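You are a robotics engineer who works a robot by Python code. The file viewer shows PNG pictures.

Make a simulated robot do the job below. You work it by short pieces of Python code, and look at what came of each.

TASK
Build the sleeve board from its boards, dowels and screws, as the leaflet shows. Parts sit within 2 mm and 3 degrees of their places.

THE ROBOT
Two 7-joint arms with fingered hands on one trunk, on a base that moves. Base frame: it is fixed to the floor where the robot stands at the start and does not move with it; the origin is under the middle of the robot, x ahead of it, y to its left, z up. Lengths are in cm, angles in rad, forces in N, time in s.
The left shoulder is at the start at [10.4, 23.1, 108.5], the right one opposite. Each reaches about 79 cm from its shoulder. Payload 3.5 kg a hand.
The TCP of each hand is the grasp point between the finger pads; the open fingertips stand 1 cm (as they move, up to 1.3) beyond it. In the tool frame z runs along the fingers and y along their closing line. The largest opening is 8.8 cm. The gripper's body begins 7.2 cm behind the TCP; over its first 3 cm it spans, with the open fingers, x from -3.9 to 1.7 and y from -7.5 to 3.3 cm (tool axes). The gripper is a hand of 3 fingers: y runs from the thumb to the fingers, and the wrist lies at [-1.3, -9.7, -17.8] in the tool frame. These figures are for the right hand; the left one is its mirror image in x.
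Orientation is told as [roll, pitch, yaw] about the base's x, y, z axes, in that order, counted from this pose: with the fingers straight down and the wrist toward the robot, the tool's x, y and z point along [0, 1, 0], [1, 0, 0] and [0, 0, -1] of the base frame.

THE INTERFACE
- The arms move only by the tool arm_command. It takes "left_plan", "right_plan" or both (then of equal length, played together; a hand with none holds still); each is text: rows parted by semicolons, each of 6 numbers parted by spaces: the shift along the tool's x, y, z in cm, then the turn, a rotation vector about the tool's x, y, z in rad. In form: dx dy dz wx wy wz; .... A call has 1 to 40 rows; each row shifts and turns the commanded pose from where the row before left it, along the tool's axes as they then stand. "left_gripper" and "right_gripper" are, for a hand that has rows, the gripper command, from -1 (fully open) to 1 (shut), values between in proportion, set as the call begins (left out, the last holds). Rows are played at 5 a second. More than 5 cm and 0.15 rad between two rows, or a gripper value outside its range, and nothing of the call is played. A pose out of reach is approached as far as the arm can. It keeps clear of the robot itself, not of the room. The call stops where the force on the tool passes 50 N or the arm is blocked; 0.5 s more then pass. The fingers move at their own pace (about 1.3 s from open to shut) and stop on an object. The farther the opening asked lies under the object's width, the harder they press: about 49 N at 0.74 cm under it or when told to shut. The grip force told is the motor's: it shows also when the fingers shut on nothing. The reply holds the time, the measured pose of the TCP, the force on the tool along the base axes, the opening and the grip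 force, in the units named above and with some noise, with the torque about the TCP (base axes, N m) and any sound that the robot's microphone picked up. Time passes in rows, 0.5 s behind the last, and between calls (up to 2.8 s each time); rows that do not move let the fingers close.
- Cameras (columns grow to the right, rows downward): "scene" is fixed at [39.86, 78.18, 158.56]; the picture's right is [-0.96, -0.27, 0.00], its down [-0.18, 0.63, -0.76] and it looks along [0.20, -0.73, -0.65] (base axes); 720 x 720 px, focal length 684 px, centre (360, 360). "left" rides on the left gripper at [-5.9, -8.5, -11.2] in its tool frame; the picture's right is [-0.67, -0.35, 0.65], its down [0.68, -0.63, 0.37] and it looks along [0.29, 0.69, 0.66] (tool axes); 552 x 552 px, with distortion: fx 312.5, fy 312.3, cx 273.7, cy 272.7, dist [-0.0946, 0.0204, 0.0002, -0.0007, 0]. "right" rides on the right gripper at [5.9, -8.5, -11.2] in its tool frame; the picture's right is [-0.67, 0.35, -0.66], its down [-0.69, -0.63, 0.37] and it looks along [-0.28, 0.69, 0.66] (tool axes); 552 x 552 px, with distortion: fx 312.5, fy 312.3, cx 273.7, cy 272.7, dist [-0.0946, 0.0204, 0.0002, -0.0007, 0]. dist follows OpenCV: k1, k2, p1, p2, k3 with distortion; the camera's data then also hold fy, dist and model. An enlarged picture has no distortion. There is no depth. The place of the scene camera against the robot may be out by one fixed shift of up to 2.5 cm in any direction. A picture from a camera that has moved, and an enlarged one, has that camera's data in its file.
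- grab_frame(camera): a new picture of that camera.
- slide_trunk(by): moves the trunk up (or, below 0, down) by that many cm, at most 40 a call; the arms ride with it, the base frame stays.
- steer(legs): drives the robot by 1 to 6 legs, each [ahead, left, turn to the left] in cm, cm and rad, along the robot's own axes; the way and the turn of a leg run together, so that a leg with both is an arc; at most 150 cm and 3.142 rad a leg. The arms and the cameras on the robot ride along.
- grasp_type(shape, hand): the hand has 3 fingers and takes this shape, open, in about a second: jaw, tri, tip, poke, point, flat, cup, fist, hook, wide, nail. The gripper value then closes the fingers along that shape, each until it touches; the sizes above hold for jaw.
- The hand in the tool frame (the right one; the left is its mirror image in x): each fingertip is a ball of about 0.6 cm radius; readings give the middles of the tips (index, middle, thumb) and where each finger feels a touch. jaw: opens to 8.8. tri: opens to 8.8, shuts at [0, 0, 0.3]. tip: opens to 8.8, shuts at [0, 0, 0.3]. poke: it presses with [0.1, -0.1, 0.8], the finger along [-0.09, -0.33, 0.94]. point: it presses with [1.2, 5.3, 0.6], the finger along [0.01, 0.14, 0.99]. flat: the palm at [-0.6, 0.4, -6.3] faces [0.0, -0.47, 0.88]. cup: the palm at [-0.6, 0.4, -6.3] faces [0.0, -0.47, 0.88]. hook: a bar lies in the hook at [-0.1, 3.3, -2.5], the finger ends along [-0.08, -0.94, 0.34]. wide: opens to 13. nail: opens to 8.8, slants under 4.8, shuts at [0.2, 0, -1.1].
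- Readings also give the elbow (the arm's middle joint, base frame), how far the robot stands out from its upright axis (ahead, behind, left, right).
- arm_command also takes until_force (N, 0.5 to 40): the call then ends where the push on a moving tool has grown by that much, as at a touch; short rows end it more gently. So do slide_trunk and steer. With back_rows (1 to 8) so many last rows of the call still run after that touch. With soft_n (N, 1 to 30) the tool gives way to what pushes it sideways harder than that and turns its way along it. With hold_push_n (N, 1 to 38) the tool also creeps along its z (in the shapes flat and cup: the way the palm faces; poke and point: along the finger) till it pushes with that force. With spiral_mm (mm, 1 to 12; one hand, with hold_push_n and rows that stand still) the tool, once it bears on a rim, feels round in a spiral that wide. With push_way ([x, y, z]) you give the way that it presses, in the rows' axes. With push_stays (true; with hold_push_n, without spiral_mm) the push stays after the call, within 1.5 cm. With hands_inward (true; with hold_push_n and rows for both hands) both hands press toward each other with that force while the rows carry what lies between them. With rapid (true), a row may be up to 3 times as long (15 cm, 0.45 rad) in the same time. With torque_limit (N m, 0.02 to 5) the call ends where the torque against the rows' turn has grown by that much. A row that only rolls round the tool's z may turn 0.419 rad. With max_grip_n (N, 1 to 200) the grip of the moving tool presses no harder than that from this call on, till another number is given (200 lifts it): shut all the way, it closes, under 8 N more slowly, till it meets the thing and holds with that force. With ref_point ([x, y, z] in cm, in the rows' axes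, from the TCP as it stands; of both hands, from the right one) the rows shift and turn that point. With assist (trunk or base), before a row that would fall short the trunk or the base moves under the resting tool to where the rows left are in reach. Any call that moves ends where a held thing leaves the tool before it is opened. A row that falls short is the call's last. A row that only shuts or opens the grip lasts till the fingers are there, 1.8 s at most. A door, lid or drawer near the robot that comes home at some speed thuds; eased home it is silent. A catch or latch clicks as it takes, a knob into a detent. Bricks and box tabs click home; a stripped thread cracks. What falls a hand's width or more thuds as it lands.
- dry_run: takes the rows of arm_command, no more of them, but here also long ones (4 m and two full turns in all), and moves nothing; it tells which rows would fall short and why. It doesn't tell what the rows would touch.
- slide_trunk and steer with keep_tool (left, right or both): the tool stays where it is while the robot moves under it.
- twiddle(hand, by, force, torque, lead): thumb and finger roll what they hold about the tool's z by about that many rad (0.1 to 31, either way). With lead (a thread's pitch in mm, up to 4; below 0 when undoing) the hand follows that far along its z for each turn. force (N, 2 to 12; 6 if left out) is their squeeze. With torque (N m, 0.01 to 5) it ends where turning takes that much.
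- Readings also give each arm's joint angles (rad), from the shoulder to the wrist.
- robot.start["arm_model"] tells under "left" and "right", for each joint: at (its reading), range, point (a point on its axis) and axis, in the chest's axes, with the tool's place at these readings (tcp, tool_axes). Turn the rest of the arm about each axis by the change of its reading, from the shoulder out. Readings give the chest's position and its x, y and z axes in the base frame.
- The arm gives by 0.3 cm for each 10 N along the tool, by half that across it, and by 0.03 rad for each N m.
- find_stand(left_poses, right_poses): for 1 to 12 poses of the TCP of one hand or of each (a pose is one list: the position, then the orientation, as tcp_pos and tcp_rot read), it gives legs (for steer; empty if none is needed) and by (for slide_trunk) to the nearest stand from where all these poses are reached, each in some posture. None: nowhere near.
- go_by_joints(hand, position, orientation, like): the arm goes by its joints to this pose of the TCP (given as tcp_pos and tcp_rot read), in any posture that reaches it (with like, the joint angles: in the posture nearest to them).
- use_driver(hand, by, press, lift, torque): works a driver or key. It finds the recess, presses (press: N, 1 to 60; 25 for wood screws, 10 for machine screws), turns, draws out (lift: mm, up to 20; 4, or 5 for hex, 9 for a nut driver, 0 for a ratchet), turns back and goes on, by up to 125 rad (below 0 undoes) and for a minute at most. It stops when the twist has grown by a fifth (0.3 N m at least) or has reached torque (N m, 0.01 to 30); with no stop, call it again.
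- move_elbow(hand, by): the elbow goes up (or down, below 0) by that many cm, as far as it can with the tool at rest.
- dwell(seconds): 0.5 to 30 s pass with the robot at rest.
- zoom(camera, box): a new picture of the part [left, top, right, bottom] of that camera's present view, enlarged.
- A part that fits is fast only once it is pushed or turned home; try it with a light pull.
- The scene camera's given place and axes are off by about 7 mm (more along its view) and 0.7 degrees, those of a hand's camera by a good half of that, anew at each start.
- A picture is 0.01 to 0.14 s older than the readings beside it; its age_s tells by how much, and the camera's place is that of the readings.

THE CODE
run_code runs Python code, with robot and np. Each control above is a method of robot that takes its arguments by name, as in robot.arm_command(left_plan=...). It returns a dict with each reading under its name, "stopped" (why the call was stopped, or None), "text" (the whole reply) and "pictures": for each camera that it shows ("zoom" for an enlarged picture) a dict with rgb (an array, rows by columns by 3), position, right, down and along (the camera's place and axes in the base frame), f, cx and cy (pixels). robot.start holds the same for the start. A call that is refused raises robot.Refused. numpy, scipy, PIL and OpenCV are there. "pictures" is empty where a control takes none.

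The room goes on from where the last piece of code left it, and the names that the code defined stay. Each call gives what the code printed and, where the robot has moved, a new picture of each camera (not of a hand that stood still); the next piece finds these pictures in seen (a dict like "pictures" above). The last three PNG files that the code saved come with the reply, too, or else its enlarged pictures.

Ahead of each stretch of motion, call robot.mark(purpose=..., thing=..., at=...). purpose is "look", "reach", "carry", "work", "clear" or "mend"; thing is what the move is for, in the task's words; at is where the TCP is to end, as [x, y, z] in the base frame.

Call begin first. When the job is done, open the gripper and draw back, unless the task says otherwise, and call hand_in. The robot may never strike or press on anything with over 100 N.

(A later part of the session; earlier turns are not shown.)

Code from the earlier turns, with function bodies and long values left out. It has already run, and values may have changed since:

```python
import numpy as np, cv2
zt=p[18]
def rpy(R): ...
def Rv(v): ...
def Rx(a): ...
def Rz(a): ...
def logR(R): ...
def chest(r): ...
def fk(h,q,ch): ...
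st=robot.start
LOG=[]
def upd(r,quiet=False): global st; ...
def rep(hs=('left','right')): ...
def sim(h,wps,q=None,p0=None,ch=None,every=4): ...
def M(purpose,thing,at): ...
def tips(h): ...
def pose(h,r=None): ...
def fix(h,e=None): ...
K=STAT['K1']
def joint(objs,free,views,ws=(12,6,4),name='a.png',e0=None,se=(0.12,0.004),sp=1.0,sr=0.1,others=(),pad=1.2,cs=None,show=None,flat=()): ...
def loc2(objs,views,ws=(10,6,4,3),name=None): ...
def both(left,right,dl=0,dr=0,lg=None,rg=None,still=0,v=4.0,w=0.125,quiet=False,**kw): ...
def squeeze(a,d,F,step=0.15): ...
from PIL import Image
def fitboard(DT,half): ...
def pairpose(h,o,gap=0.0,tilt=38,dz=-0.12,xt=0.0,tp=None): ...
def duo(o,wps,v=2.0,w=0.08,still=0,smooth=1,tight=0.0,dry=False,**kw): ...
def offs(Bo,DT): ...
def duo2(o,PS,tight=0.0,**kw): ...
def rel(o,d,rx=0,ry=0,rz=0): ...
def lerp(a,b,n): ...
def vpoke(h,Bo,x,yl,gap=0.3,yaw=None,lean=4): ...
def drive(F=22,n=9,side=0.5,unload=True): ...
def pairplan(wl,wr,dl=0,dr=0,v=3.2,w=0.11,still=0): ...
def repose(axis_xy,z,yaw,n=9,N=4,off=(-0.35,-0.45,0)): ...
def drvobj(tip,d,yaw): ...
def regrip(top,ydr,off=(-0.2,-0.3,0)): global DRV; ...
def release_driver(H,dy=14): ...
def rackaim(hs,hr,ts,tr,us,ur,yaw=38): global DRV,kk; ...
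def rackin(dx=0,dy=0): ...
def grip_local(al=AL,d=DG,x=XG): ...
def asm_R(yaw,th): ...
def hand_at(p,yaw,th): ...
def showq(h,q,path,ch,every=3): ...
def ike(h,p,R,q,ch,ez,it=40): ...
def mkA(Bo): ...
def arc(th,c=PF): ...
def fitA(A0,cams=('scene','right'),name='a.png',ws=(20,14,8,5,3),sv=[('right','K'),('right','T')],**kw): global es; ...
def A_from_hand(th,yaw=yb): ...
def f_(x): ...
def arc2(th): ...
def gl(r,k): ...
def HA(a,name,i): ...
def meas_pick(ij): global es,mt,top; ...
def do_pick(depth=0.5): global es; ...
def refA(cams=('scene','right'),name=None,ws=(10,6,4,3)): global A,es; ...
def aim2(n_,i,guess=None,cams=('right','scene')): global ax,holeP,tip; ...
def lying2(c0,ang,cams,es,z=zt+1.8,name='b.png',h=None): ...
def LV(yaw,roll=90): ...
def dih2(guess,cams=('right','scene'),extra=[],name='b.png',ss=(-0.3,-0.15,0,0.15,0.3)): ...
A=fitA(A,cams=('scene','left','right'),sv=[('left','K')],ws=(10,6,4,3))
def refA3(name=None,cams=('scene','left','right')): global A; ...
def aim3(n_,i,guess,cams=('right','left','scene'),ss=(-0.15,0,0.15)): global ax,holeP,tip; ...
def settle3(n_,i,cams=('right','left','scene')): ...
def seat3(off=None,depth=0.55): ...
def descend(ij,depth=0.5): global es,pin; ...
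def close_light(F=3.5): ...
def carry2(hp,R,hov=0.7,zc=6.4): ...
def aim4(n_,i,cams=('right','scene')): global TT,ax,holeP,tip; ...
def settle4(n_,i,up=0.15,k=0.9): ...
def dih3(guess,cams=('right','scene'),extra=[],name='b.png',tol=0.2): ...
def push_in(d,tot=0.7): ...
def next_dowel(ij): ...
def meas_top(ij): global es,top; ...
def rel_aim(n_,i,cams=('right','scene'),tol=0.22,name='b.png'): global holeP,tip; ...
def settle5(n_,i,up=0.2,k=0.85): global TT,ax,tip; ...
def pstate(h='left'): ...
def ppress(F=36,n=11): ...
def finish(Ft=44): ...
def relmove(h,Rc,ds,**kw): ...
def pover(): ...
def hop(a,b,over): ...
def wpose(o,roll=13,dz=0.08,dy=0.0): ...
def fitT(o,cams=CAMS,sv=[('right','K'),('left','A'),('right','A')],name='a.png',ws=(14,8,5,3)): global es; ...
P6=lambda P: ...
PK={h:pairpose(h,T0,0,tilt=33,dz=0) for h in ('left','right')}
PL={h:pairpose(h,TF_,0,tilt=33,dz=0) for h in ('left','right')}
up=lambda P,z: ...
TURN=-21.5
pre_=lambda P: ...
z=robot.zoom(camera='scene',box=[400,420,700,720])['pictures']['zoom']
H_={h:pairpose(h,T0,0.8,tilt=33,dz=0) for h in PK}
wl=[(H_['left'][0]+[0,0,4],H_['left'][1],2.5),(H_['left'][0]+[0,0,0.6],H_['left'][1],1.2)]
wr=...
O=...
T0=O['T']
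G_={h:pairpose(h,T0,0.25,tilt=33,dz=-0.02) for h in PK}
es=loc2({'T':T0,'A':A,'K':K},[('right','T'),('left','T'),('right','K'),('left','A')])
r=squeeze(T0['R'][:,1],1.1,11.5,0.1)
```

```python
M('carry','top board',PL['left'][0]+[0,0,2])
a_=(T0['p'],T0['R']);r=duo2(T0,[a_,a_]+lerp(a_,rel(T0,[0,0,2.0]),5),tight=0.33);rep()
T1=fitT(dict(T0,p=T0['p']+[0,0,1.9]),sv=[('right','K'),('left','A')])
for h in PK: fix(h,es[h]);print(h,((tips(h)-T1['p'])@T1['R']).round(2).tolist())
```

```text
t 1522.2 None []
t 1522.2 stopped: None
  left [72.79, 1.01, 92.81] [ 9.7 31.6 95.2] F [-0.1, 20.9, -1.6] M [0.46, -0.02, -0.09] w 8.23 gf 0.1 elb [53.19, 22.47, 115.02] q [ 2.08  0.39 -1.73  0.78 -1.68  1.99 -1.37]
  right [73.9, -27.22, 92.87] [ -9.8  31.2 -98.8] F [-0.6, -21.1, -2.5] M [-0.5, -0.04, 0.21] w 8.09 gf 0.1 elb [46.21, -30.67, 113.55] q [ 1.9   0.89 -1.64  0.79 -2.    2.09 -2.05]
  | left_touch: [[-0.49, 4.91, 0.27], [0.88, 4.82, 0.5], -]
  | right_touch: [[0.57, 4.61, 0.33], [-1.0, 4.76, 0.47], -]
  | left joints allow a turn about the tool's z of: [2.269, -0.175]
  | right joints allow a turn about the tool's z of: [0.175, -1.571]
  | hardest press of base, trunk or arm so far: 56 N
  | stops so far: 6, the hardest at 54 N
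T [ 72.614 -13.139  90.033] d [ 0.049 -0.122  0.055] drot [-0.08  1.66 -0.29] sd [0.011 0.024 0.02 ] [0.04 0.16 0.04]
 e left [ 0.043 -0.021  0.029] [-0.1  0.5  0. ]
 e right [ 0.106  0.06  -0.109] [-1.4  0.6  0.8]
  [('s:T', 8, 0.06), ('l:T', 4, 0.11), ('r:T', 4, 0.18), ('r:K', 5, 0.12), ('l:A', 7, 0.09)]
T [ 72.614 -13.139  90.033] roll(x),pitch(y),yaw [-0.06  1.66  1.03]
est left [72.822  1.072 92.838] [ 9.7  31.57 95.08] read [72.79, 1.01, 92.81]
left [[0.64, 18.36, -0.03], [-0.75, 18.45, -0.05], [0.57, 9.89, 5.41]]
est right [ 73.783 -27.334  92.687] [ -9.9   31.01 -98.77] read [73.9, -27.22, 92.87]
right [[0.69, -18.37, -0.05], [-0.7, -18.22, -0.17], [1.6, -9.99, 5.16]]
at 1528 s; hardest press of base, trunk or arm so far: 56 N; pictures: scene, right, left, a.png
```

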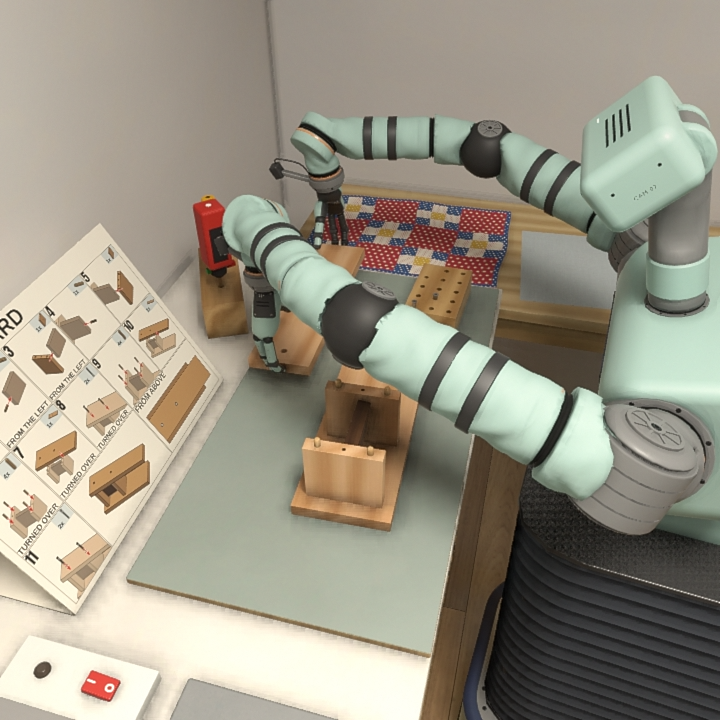

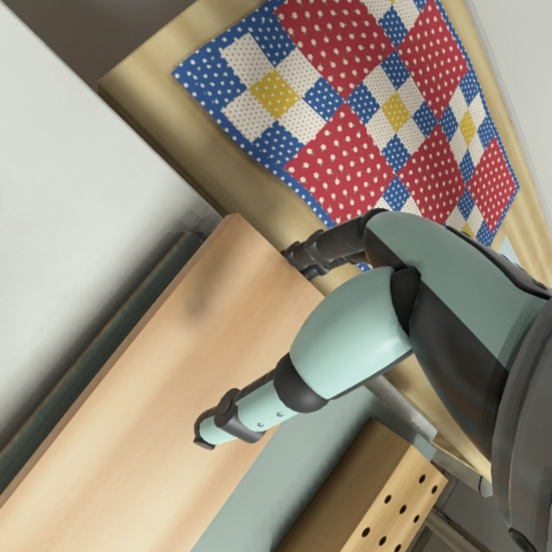

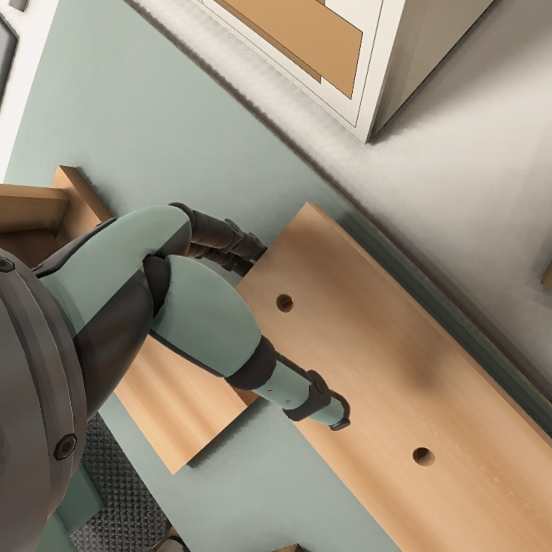

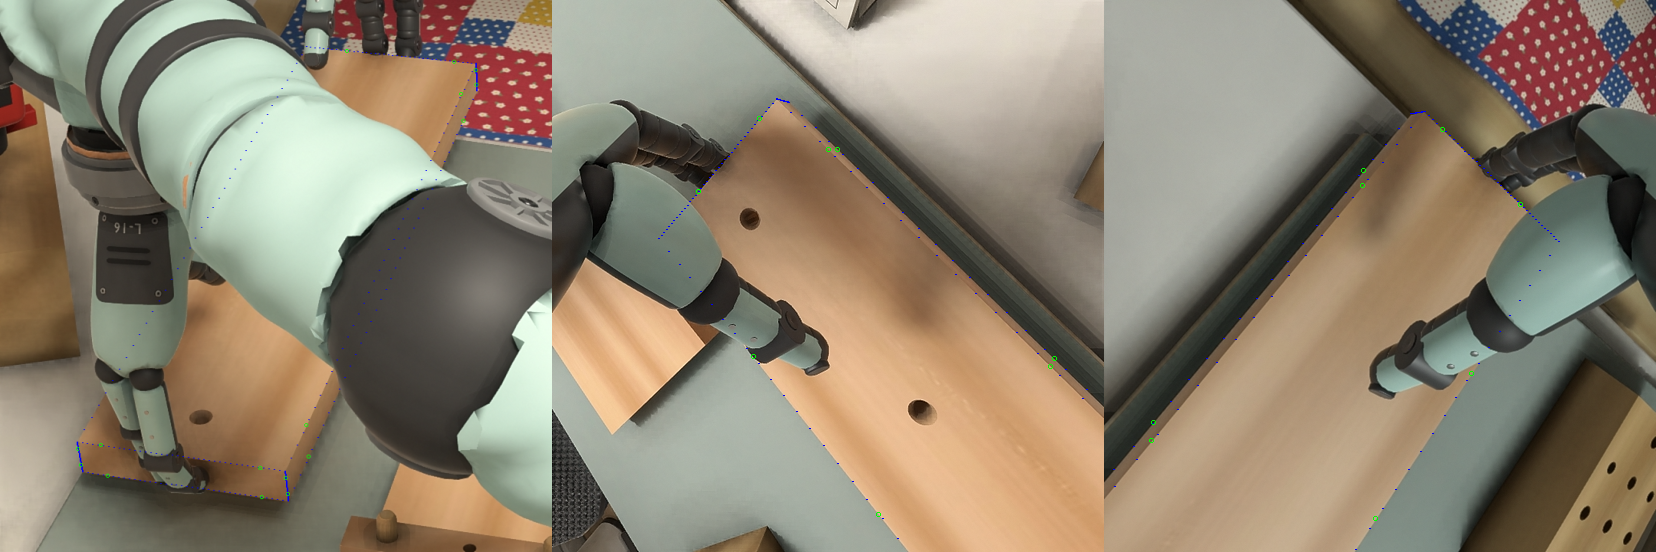

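```python
DT=np.array([HA(A,'Q',-1),HA(A,'Q',1),HA(A,'P',-1),HA(A,'P',1)]);c_,yT=fitboard(DT,18);RT=Rz(yT);c_=c_-RT[:2,:2]@[0.015,0.03]
wps=[(T1['p']+[-0.3,0.5,4],T1['R'],1.6),(np.array([70.5,-9,99.]),RT),(np.array([66,-2,102.3]),RT),(np.r_[c_+[0.6,-0.8],102.2],RT),(np.r_[c_,100.85],RT,0.7)]
duo(T1,wps,v=2.2,dry=True)
T2=duo(T1,wps,v=2.2,tight=-0.13,still=1)
```

```text
resid [[0.0, -0.0], [0.0, -0.0], [-0.0, 0.0], [-0.0, 0.0]]
21 every row is in reach
rows 22 t 1535.5 None
  left [55.76, 24.97, 103.21] F [-1.2, 17.9, -2.6] None q [ 2.33  1.48 -1.68  2.05 -1.69  2.08 -1.15]
  right [58.03, -3.52, 104.12] F [0.6, -17.6, -1.8] None q [ 2.1   0.92 -1.31  1.68 -1.92  2.29 -1.21]
[]
at 1536 s; hardest press of base, trunk or arm so far: 56 N; pictures: scene, right, left
```

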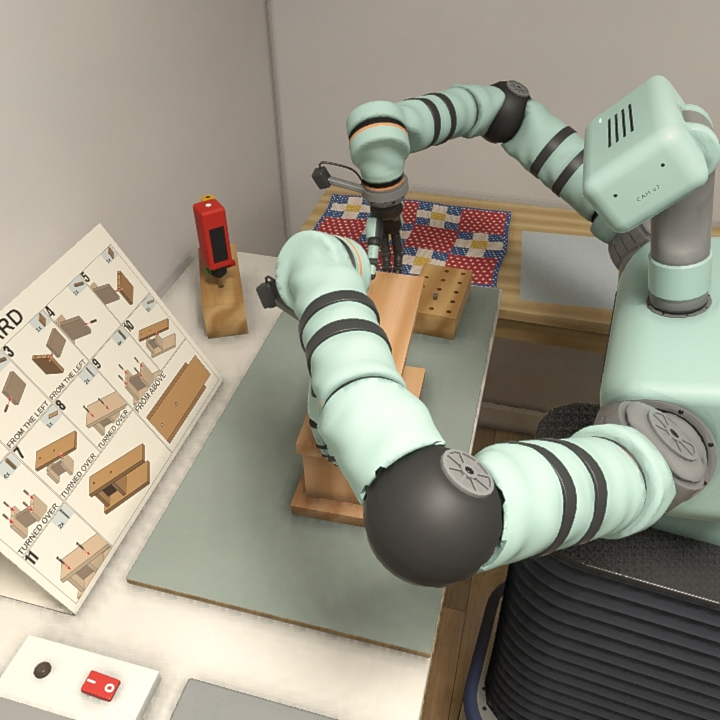

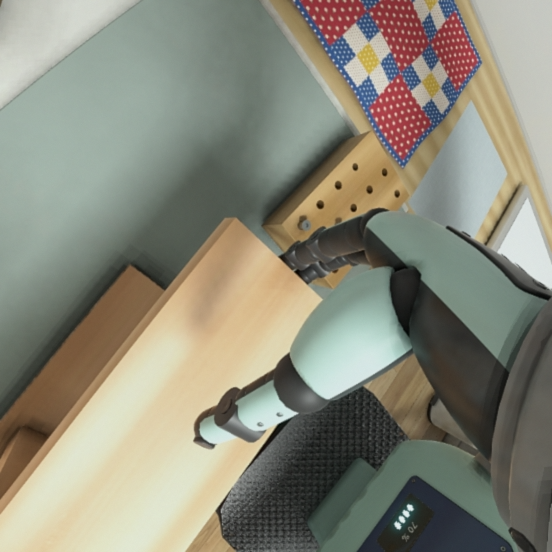

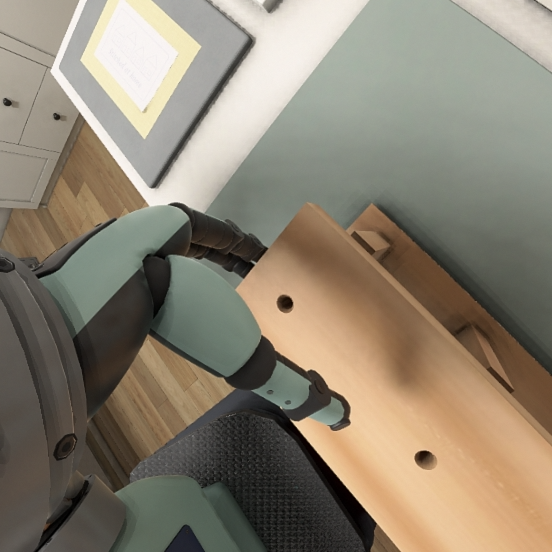

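```python
def lookT(o,name='a.png',ws=(14,8,5,3)):
    global es
    O,es=joint({'T':o,'A':A,'K':K},['T'],[('scene','T'),('left','T'),('right','T'),('scene','A'),('left','A'),('right','A'),('right','K')],ws=ws,se=(0.09,0.002),name=name,show=['T','A'])
    o=O['T'];print('T',o['p'],np.degrees(logR(o['R'])).round(2),'t',st['clock']);offs(dict(o,p=o['p']+o['R']@[0.015,0.03,0]),DT);return o
T3=lookT(dict(T2,p=T2['p']+[-0.1,0.2,0],R=Rx(-0.8)@T2['R']),ws=(20,14,8,5,3))
```

```text
T [ 56.289  10.759 100.851] d [0.131 0.164 0.001] drot [-0.84 -0.82  0.65] sd [0.01  0.022 0.024] [0.07 0.25 0.05]
 e left [ 0.041 -0.064  0.104] [ 0.6 -0.3  0.1]
 e right [-0.05   0.034 -0.045] [-0.5 -0.5  1.5]
  [('s:T', 5, 0.11), ('l:T', 4, 0.15), ('r:T', 4, 0.26), ('s:A', 7, 0.15), ('l:A', 9, 0.08), ('r:A', 8, 0.34), ('r:K', 9, 0.39)]
T [ 56.289  10.759 100.851] [-1.66 -0.78  3.28] t 1535.5
holes minus dowels (z: over post) [[-0.12, 0.29, 1.53], [-0.13, 0.36, 1.61], [-0.0, 0.3, 1.83], [-0.01, 0.37, 1.91]]
at 1542 s; hardest press of base, trunk or arm so far: 56 N; pictures: a.png
```

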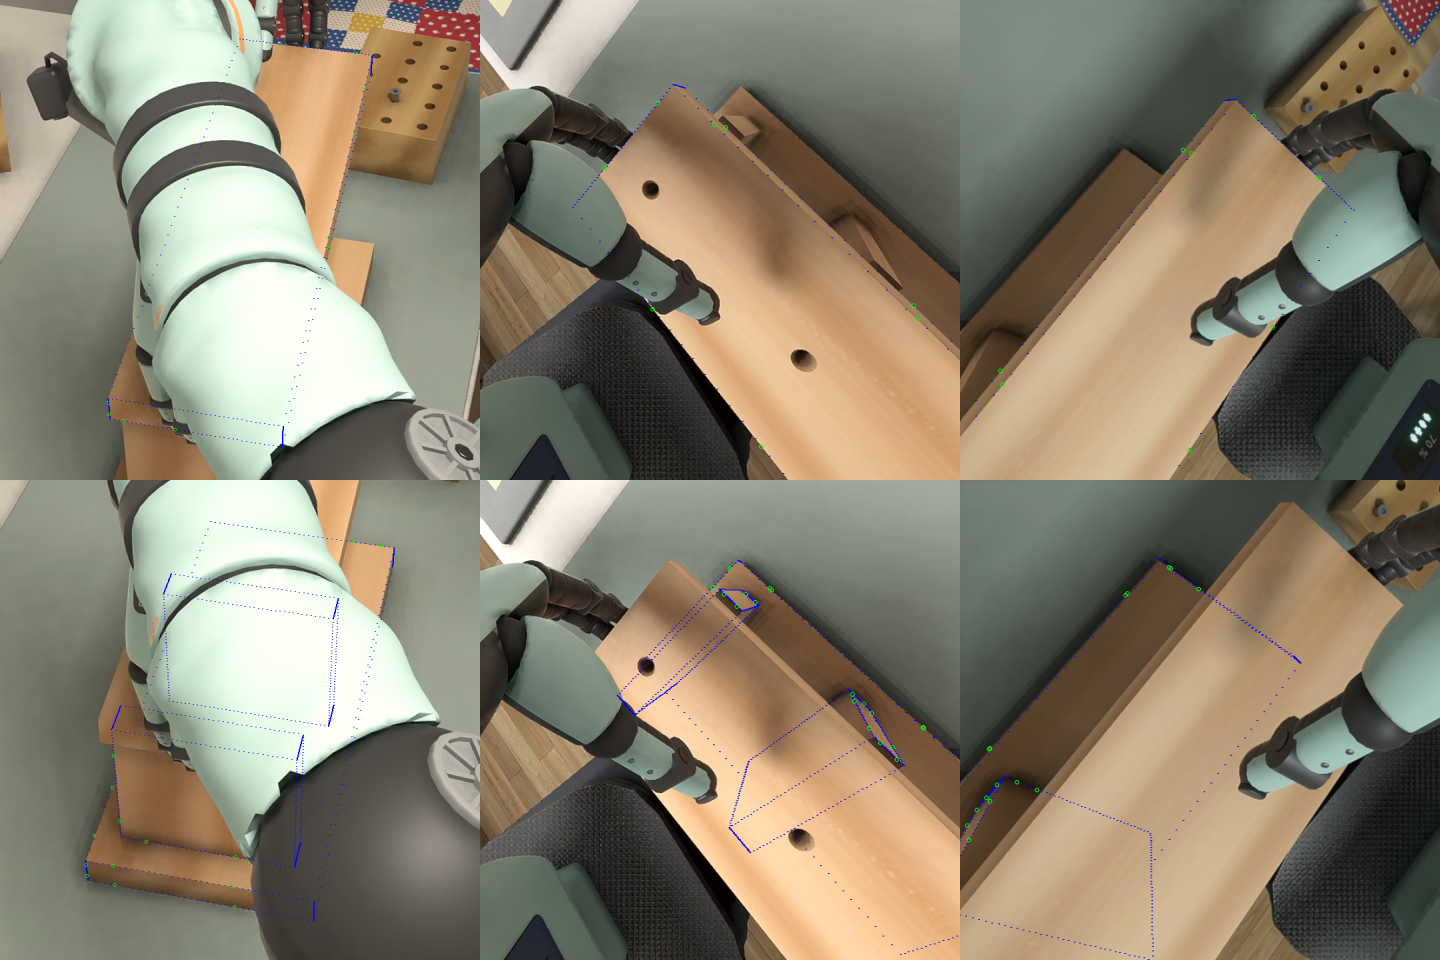

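```python
ZP=zt+10.8
tg=(np.r_[c_,ZP+0.9+1.35],RT);M('carry','top board',PL['left'][0]+[0,0,1.3])
r=duo2(T3,lerp((T3['p'],T3['R']),tg,4)+[tg]);print(st['left_contact_force'],st['right_contact_force'])
T4=lookT(dict(T3,p=tg[0],R=tg[1]),ws=(10,6,4,3))
```

```text
t 1543.4 None []
[-0.8, 17.0, -1.8] [1.4, -17.3, -2.1]
T [ 56.206  10.424 100.158] d [-0.052  0.029 -0.068] drot [-0.04 -0.11  0.04] sd [0.011 0.02  0.022] [0.05 0.21 0.05]
 e left [ 0.005 -0.028  0.043] [-0.2 -0.4  0.5]
 e right [-0.025  0.04   0.046] [ 0.6 -2.6 -0. ]
  [('s:T', 6, 0.26), ('l:T', 4, 0.14), ('r:T', 4, 0.13), ('s:A', 7, 0.17), ('l:A', 10, 0.07), ('r:A', 7, 0.45), ('r:K', 9, 0.33)]
T [ 56.206  10.424 100.158] [-0.05 -0.1   2.67] t 1543.4
holes minus dowels (z: over post) [[-0.06, 0.03, 1.3], [-0.06, 0.03, 1.31], [-0.05, 0.03, 1.29], [-0.05, 0.03, 1.3]]
at 1548 s; hardest press of base, trunk or arm so far: 56 N; pictures: scene, right, left, a.png
```

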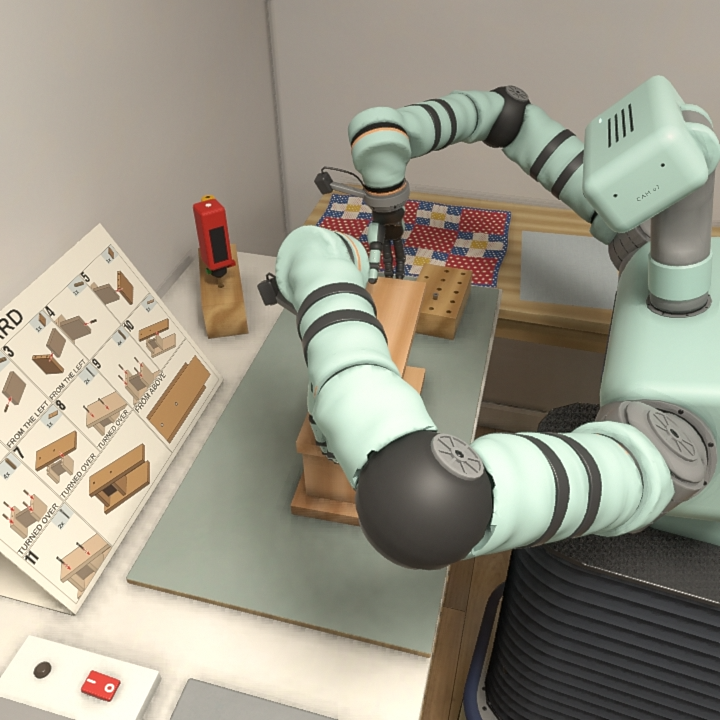

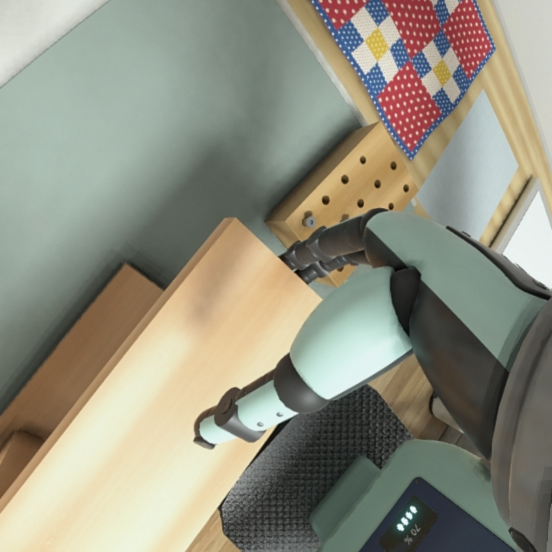

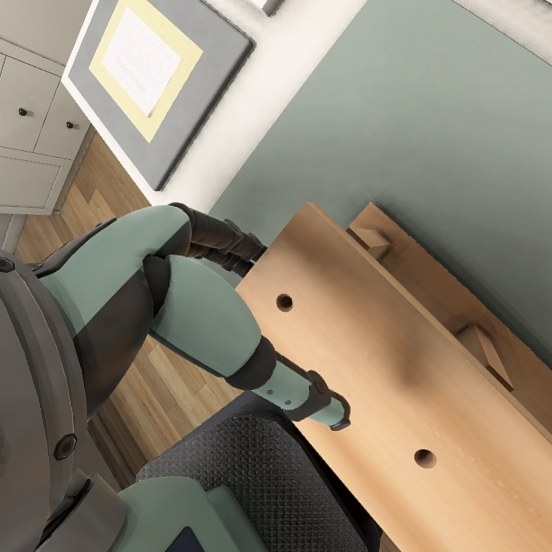

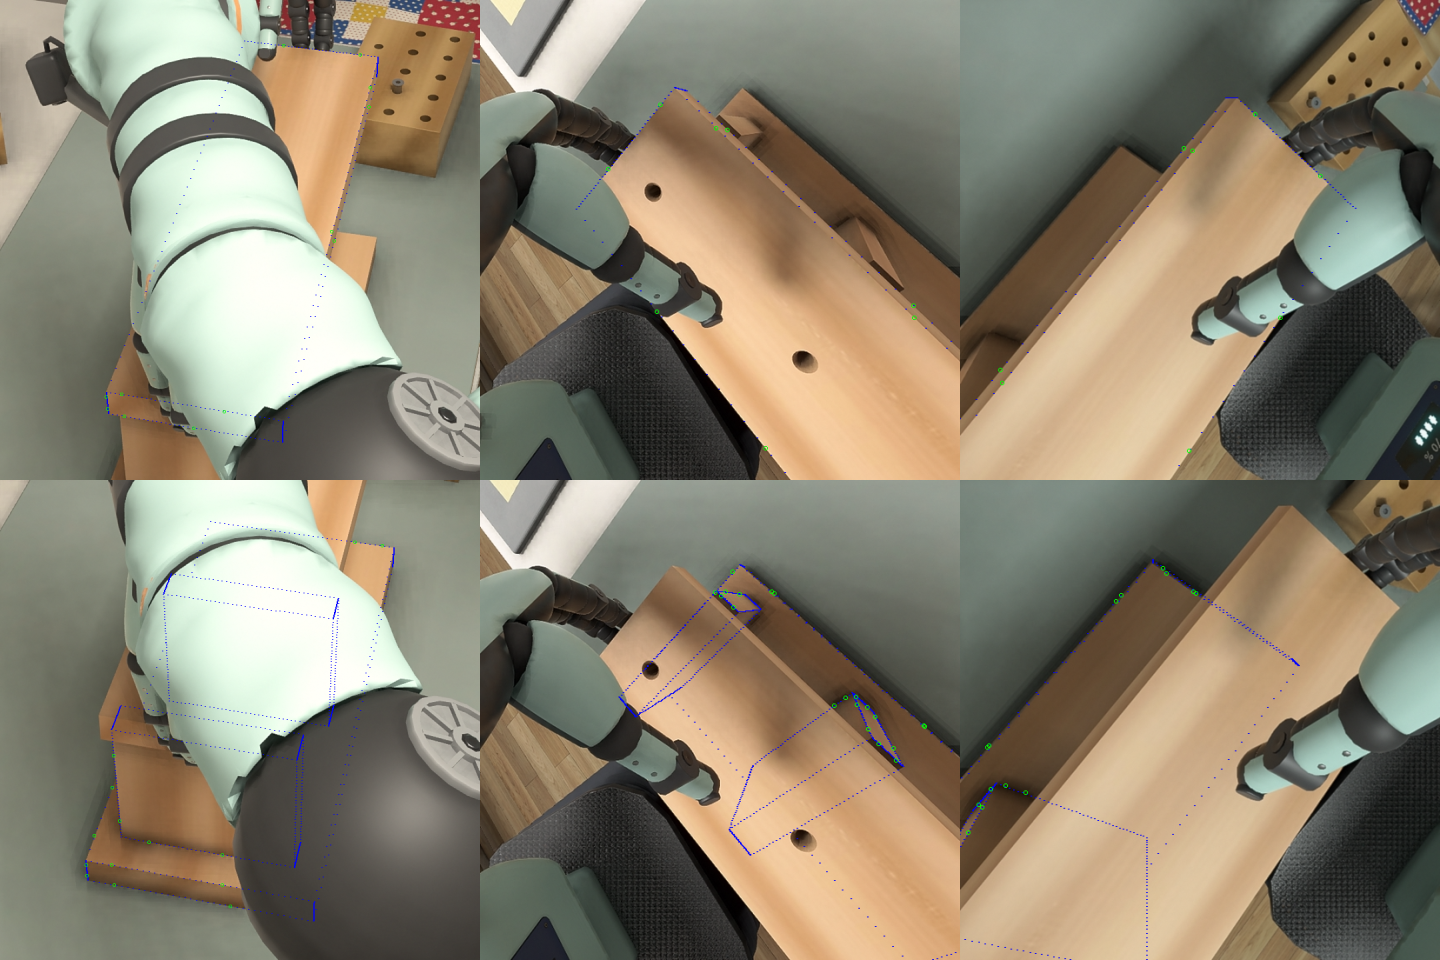

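```python
M('work','top board',PL['left'][0]+[0,0,0.6])
a_=(T4['p'],T4['R']);b_=(T4['p']+[0.045,-0.02,-0.1],T4['R']);e_=(b_[0]+[0,0,-0.55],Rx(-0.45)@T4['R'])
r=duo2(T4,[b_]+lerp(b_,e_,5)+[e_]);print(st['left_contact_force'],st['right_contact_force'],st['left_touch'],st['right_touch'])
T5=lookT(dict(T4,p=e_[0]+[0,0,0.15],R=T4['R']),ws=(14,8,5,3))
```

```text
t 1550.4 None []
[0.3, 19.8, 0.9] [1.3, -18.7, -2.3] [[-0.56, 4.66, 0.31], [0.93, 4.81, 0.53], None] [[0.53, 4.54, 0.43], [-0.9, 4.68, 0.5], None]
T [56.249 10.439 99.735] d [-0.003  0.035  0.077] drot [-0.09 -0.34 -0.06] sd [0.01  0.02  0.022] [0.05 0.23 0.05]
 e left [0.163 0.009 0.008] [-0.2  1.5  0.4]
 e right [-0.088 -0.046 -0.011] [ 1.7 -0.9  0.1]
  [('s:T', 6, 0.15), ('l:T', 4, 0.05), ('r:T', 4, 0.13), ('s:A', 7, 0.27), ('l:A', 9, 0.19), ('r:A', 7, 0.3), ('r:K', 9, 0.23)]
T [56.249 10.439 99.735] [-0.14 -0.44  2.61] t 1550.4
holes minus dowels (z: over post) [[0.0, 0.04, 0.83], [0.0, 0.04, 0.88], [-0.0, 0.04, 0.84], [-0.0, 0.04, 0.89]]
at 1555 s; hardest press of base, trunk or arm so far: 56 N; pictures: scene, right, left, a.png
```

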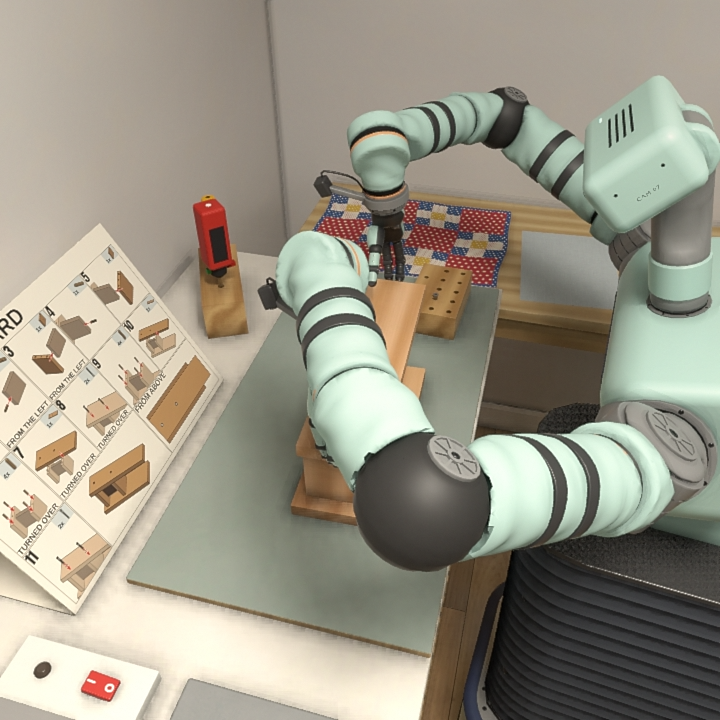

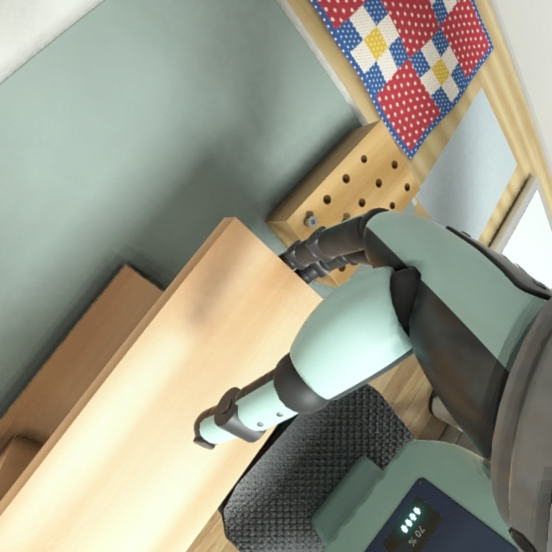

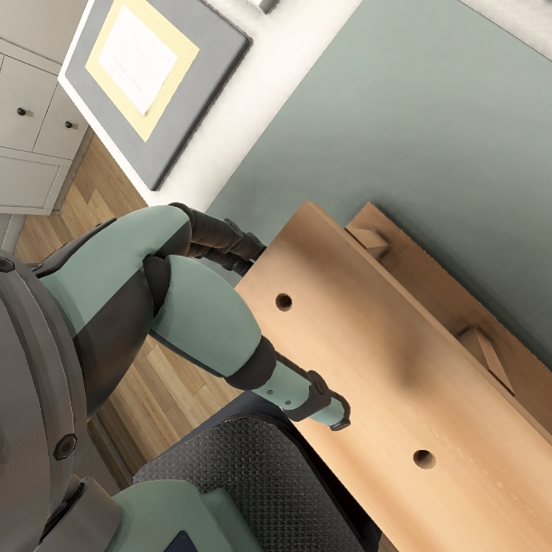

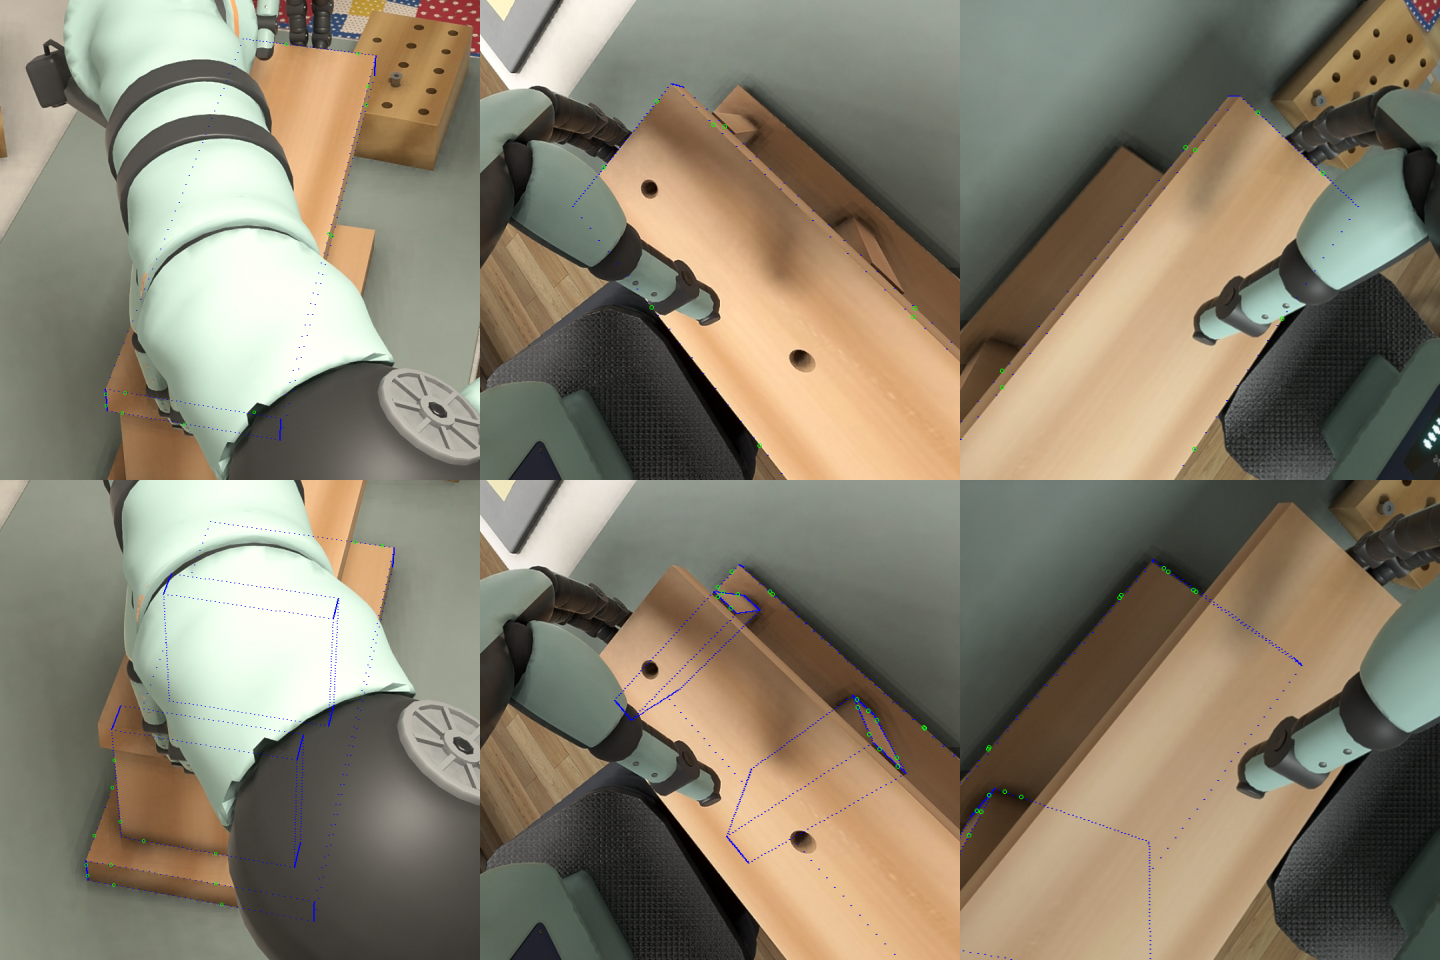

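```python
a_=(T5['p'],T5['R']);e_=(T5['p']+[0,0,-0.36],Rx(-0.3)@T5['R'])
r=duo2(T5,lerp(a_,e_,4)+[e_]);print(st['left_contact_force'],st['right_contact_force'],st['left_touch'],st['right_touch'])
T6=lookT(dict(T5,p=T5['p']-[0,0,0.1]),ws=(10,6,4,3),name=None)
```

```text
t 1558.4 None []
[-0.1, 22.1, 5.6] [0.8, -19.8, 0.9] [[-0.49, 4.57, 0.42], [0.91, 4.62, 0.51], None] [[0.48, 4.51, 0.36], [-0.91, 4.69, 0.5], None]
T [56.269 10.413 99.61 ] d [ 0.021 -0.026 -0.025] drot [0.08 0.19 0.  ] sd [0.01  0.02  0.023] [0.06 0.23 0.05]
 e left [ 0.059 -0.022 -0.003] [ 0.4  1.  -0.7]
 e right [0.088 0.041 0.001] [-0.1 -1.2  1.1]
  [('s:T', 5, 0.15), ('l:T', 4, 0.1), ('r:T', 4, 0.17), ('s:A', 7, 0.39), ('l:A', 12, 0.11), ('r:A', 6, 0.47), ('r:K', 9, 0.24)]
T [56.269 10.413 99.61 ] [-0.06 -0.26  2.61] t 1558.4
holes minus dowels (z: over post) [[0.02, 0.02, 0.74], [0.02, 0.02, 0.77], [0.02, 0.02, 0.74], [0.02, 0.02, 0.76]]
at 1563 s; hardest press of base, trunk or arm so far: 56 N; pictures: scene, 4505_zoom.png, 4506_zoom.png, 4507_zoom.png
```

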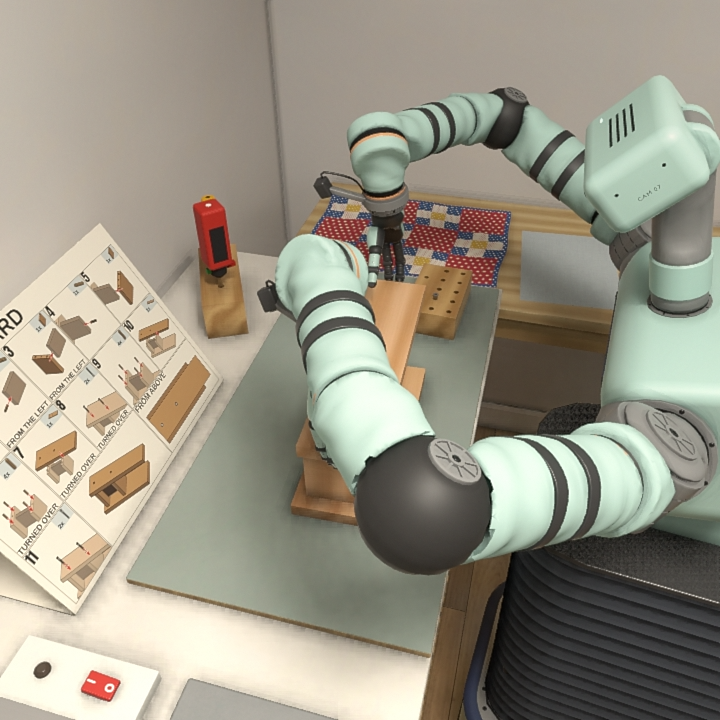

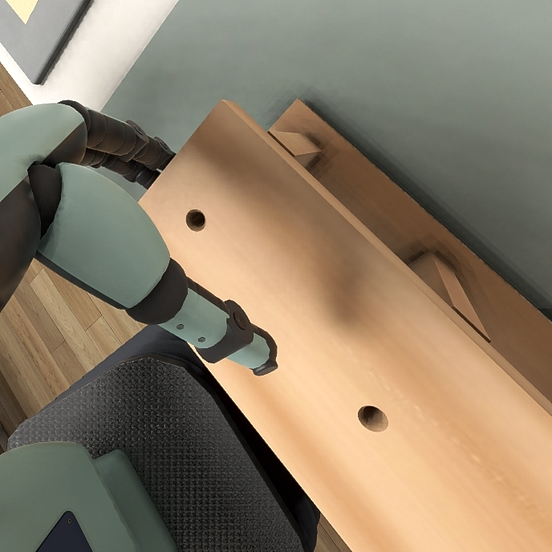

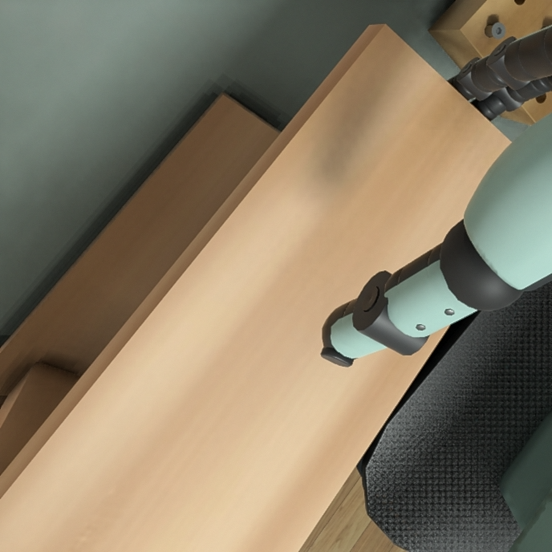

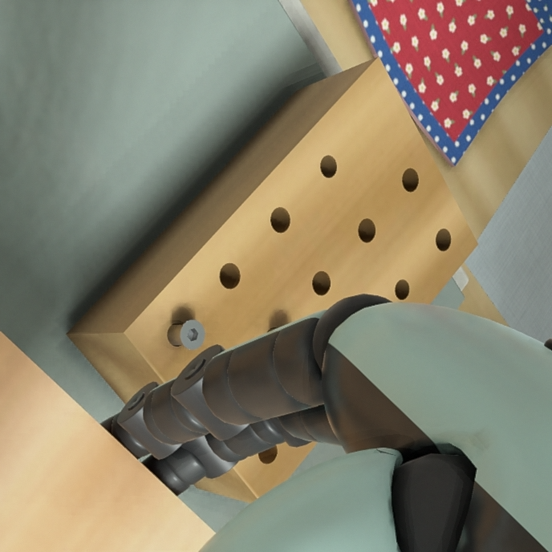

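```python
a_=(T6['p'],T6['R']);e_=(T6['p']+[0,0,-0.13],Rx(-0.3)@T6['R'])
r=duo2(T6,lerp(a_,e_,2));print(st['left_contact_force'],st['right_contact_force'])
YW={'left':-100,'right':95};pl,Rl=pose('left');pr,Rr=pose('right');ay=T6['R'][:,1]
gl_=vpoke('left',T6,0,15.1,0.3,yaw=YW['left'],lean=2);gr_=vpoke('right',T6,0,4.3,0.3,yaw=YW['right'],lean=2)
def midR(Ra,Rb,t,yaw_total):
    Q=Rz(-yaw_total)@Rb;return Rz(yaw_total*t)@Ra@Rv(t*logR(Ra.T@Q))
yl=-(97+97.4);yr=-(263-97.6)
wl=[(pl+ay*2+[0,0,0.3],Rl,0.9),(pl+ay*3+[0,0,3.8],Rl,2)]+[(np.array([55.5,29-2*t,106.8-2*t]),midR(Rl,gl_[1],t,yl)) for t in (0.33,0.66,1)]
wr=[(pr-ay*2+[0,0,0.1],Rr,0.9),(pr-ay*2.5+[0,0,3.8],Rr,2)]+[(np.array([57-t,-5+17*t*t,106.8-2*t]),midR(Rr,gr_[1],t,yr)) for t in (0.33,0.66,1)]
a,okk=pairplan(wl,wr,v=4,w=0.125);sim('left',wl,every=8);sim('right',wr,every=8)
```

```text
t 1565.6 None []
[-0.8, 19.5, 6.3] [-0.2, -18.5, 0.7]
34 left hand would fall short: row 25, 26, 27, 28, 29, 30, 31, 32, 33 (row 25: joint 7 at its end (1 is at the shoulder); short by 0.1 cm and 0.105 rad; another posture of the arm reaches the last pose; with assist the robot looks for a place from which the rows are in reach)
0 [ 55.7  25.6 102.3] q [ 2.3   1.46 -1.7   2.04 -1.72  2.08 -1.17] elb [ 41.  51. 122.] wr [ 57.  26. 123.] err 0.000
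8 [ 55.7  28.  106. ] q [ 2.49  1.49 -1.78  2.08 -1.95  2.19 -1.81] elb [ 39.  51. 124.] wr [ 54.  26. 126.] err 0.000
16 [ 55.5  28.1 105.9] q [ 2.5   1.69 -1.72  2.33 -2.    1.76 -2.38] elb [ 35.  54. 122.] wr [ 48.  29. 125.] err 0.000
24 [ 55.5  27.5 105.3] q [ 2.29  1.91 -1.66  2.44 -1.64  0.98 -2.97] elb [ 31.  58. 118.] wr [ 47.  34. 120.] err 0.171
31 [ 55.5  27.  104.8] q [ 2.75  1.66 -2.54  1.87 -2.83 -1.39 -1.08] elb [ 35.  54. 122.] wr [ 61.  42. 118.] err 0.012
0 [ 57.7  -4.7 102.6] q [ 2.04  0.95 -1.3   1.71 -1.92  2.25 -1.19] elb [ 44. -31. 119.] wr [ 59.  -6. 123.] err 0.000
8 [ 57.2  -4.6 106.1] q [ 2.17  0.87 -1.36  1.58 -1.94  2.51 -0.81] elb [ 45. -27. 122.] wr [ 60.  -3. 126.] err 0.000
16 [ 56.5  -0.  105.8] q [ 2.02  0.63 -1.17  1.29 -1.91  2.69  0.1 ] elb [ 48. -22. 117.] wr [ 65.  -0. 124.] err 0.000
24 [ 56.2   7.4 105.1] q [ 1.57  0.36 -0.45  1.38 -2.02  2.27  1.5 ] elb [ 50. -20. 103.] wr [ 65.  -3. 120.] err 0.000
28 [ 56.   12.  104.8] q [ 1.38  0.21 -0.27  1.63 -2.25  2.    2.12] elb [ 48. -17.  96.] wr [ 61.  -3. 118.] err 0.000
at 1566 s; hardest press of base, trunk or arm so far: 56 N; pictures: scene
```

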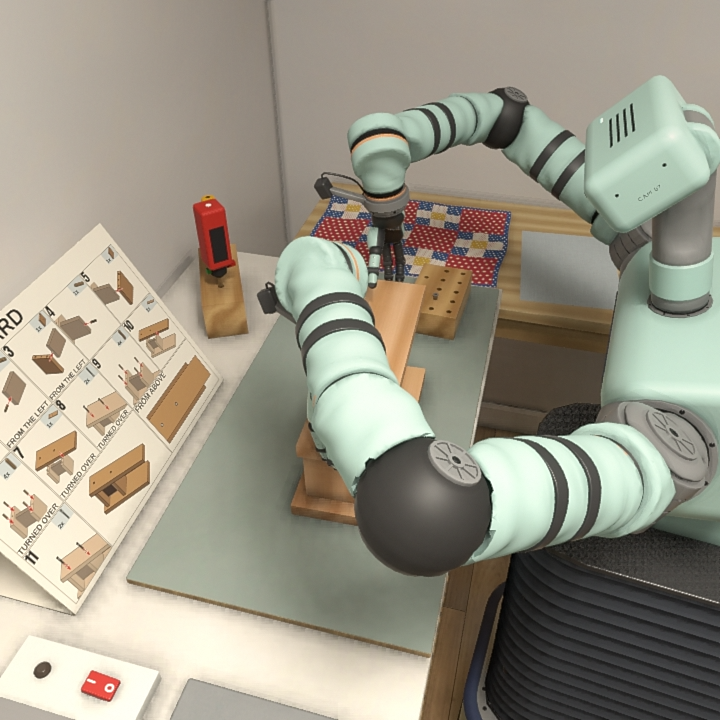

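```python
ch=chest(st);W2={}
for h,w0,g_,qg in (('left',wl[:2],gl_,[2.0,1.3,-1.4,2.0,-0.9,1.3,1.8]),('right',wr[:2],gr_,[1.9,0.7,-1.2,1.7,-1.2,1.1,2.3])):
    q1=sim(h,w0,every=99);goal=(g_[0]+[0,1.5 if h=='left' else -2,4],g_[1]);q2,e,pts=ike(h,*goal,np.array(qg),ch,114);print(h,q1.round(2),q2.round(2),e,pts[3])
    ws_=[]
    for t in np.linspace(0,1,7)[1:]:
        P_,R_=fk(h,q1+(q2-q1)*t,ch)[:2];lin=w0[-1][0]+(goal[0]-w0[-1][0])*t+[0,0,2*np.sin(np.pi*t)];ws_.append((goal if t==1 else (0.5*P_+0.5*lin,R_)));print('  ',P_.round(1),lin.round(1),np.degrees(rpy(R_)).round())
    W2[h]=w0+ws_;sim(h,W2[h],every=5)
a,okk=pairplan(W2['left'],W2['right'],v=4,w=0.125)
```

```text
0 [ 55.7  25.6 102.3] q [ 2.3   1.46 -1.7   2.04 -1.72  2.08 -1.17] elb [ 41.  51. 122.] wr [ 57.  26. 123.] err 0.000
3 [ 55.8  27.6 105.9] q [ 2.4   1.51 -1.73  1.98 -1.77  2.23 -1.34] elb [ 40.  51. 123.] wr [ 57.  29. 126.] err 0.000
left [ 2.4   1.51 -1.73  1.98 -1.77  2.23 -1.34] [ 1.35  1.72 -0.86  1.87 -0.8   1.5   1.6 ] 4.242518526321122e-07 [ 36.351  57.11  114.   ]
   [ 56.8  26.8 104.7] [ 55.8  27.6 106.8] [ 15.  35. 125.]
   [ 57.3  26.5 103.9] [ 55.8  27.5 107.5] [ 25.  32. 157.]
   [ 57.4  26.8 103.3] [ 55.8  27.4 107.7] [  30.   20. -174.]
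   [ 57.   27.1 103.3] [ 55.8  27.3 107.4] [  27.    5. -149.]
   [ 56.3  27.2 104. ] [ 55.8  27.2 106.6] [  15.  -11. -124.]
   [ 55.8  27.1 105.5] [ 55.8  27.1 105.5] [ -6. -21. -96.]
0 [ 55.7  25.6 102.3] q [ 2.3   1.46 -1.7   2.04 -1.72  2.08 -1.17] elb [ 41.  51. 122.] wr [ 57.  26. 123.] err 0.000
5 [ 56.1  27.4 105.8] q [ 2.35  1.53 -1.69  1.96 -1.68  2.18 -1.1 ] elb [ 40.  52. 122.] wr [ 58.  30. 126.] err 0.000
10 [ 56.5  27.  105.7] q [ 2.26  1.59 -1.63  1.94 -1.44  2.03 -0.49] elb [ 39.  53. 121.] wr [ 59.  33. 125.] err 0.000
15 [ 56.6  27.1 105.5] q [ 2.2   1.64 -1.62  1.92 -1.2   1.85  0.1 ] elb [ 38.  54. 120.] wr [ 59.  35. 124.] err 0.000
20 [ 56.3  27.2 105.3] q [ 2.16  1.68 -1.65  1.9  -0.99  1.69  0.65] elb [ 37.  55. 119.] wr [ 60.  38. 122.] err 0.000
25 [ 55.9  27.2 105.4] q [ 2.13  1.73 -1.7   1.88 -0.78  1.54  1.16] elb [ 36.  56. 118.] wr [ 61.  40. 120.] err 0.000
28 [ 55.8  27.1 105.5] q [ 2.11  1.76 -1.74  1.88 -0.67  1.44  1.47] elb [ 35.  56. 118.] wr [ 60.  42. 118.] err 0.000
0 [ 57.7  -4.6 102.6] q [ 2.05  0.95 -1.3   1.71 -1.92  2.25 -1.19] elb [ 44. -31. 119.] wr [ 59.  -6. 123.] err 0.000
4 [ 57.9  -6.5 106.1] q [ 2.13  1.   -1.34  1.65 -1.91  2.33 -1.32] elb [ 43. -31. 121.] wr [ 59.  -8. 126.] err 0.000
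right [ 2.13  1.   -1.34  1.65 -1.91  2.33 -1.32] [ 1.89  0.78 -1.19  1.62 -0.99  1.05  2.17] 1.1420716055894305e-07 [ 47.538 -27.358 114.   ]
   [ 59.7  -3.6 105. ] [ 57.6  -3.3 107. ] [ -10.   37. -122.]
   [ 60.6  -0.8 104.1] [ 57.4  -0.1 107.7] [ -18.   37. -153.]
   [ 60.5   2.1 103.4] [ 57.1   3.1 107.8] [-28.  29. 175.]
   [ 59.5   5.3 103.1] [ 56.8   6.2 107.5] [-29.  13. 148.]
   [ 57.9   8.8 103.7] [ 56.5   9.4 106.6] [-18.  -7. 124.]
   [ 56.3  12.6 105.6] [ 56.3  12.6 105.6] [  6. -21.  97.]
0 [ 57.7  -4.7 102.6] q [ 2.04  0.95 -1.3   1.71 -1.92  2.25 -1.19] elb [ 44. -31. 119.] wr [ 59.  -6. 123.] err 0.000
5 [ 58.3  -5.1 106.1] q [ 2.08  0.98 -1.26  1.66 -1.89  2.3  -1.06] elb [ 44. -31. 120.] wr [ 59.  -7. 126.] err 0.000
10 [ 58.9  -1.1 105.9] q [ 1.92  0.88 -1.02  1.67 -1.87  2.19 -0.28] elb [ 46. -30. 116.] wr [ 59.  -6. 126.] err 0.000
15 [ 58.8   2.7 105.6] q [ 1.78  0.75 -0.82  1.66 -1.86  2.08  0.45] elb [ 48. -28. 112.] wr [ 59.  -5. 125.] err 0.000
20 [ 58.    6.2 105.3] q [ 1.66  0.6  -0.66  1.63 -1.89  1.97  1.12] elb [ 49. -25. 107.] wr [ 60.  -3. 123.] err 0.000
25 [ 57.    9.8 105.2] q [ 1.55  0.46 -0.52  1.6  -1.94  1.86  1.74] elb [ 49. -22. 103.] wr [ 61.  -3. 121.] err 0.000
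29 [ 56.3  12.6 105.6] q [ 1.46  0.34 -0.42  1.6  -2.    1.77  2.23] elb [ 49. -20.  99.] wr [ 61.  -2. 118.] err 0.000
32 every row is in reach
at 1569 s; hardest press of base, trunk or arm so far: 56 N; pictures: scene
```

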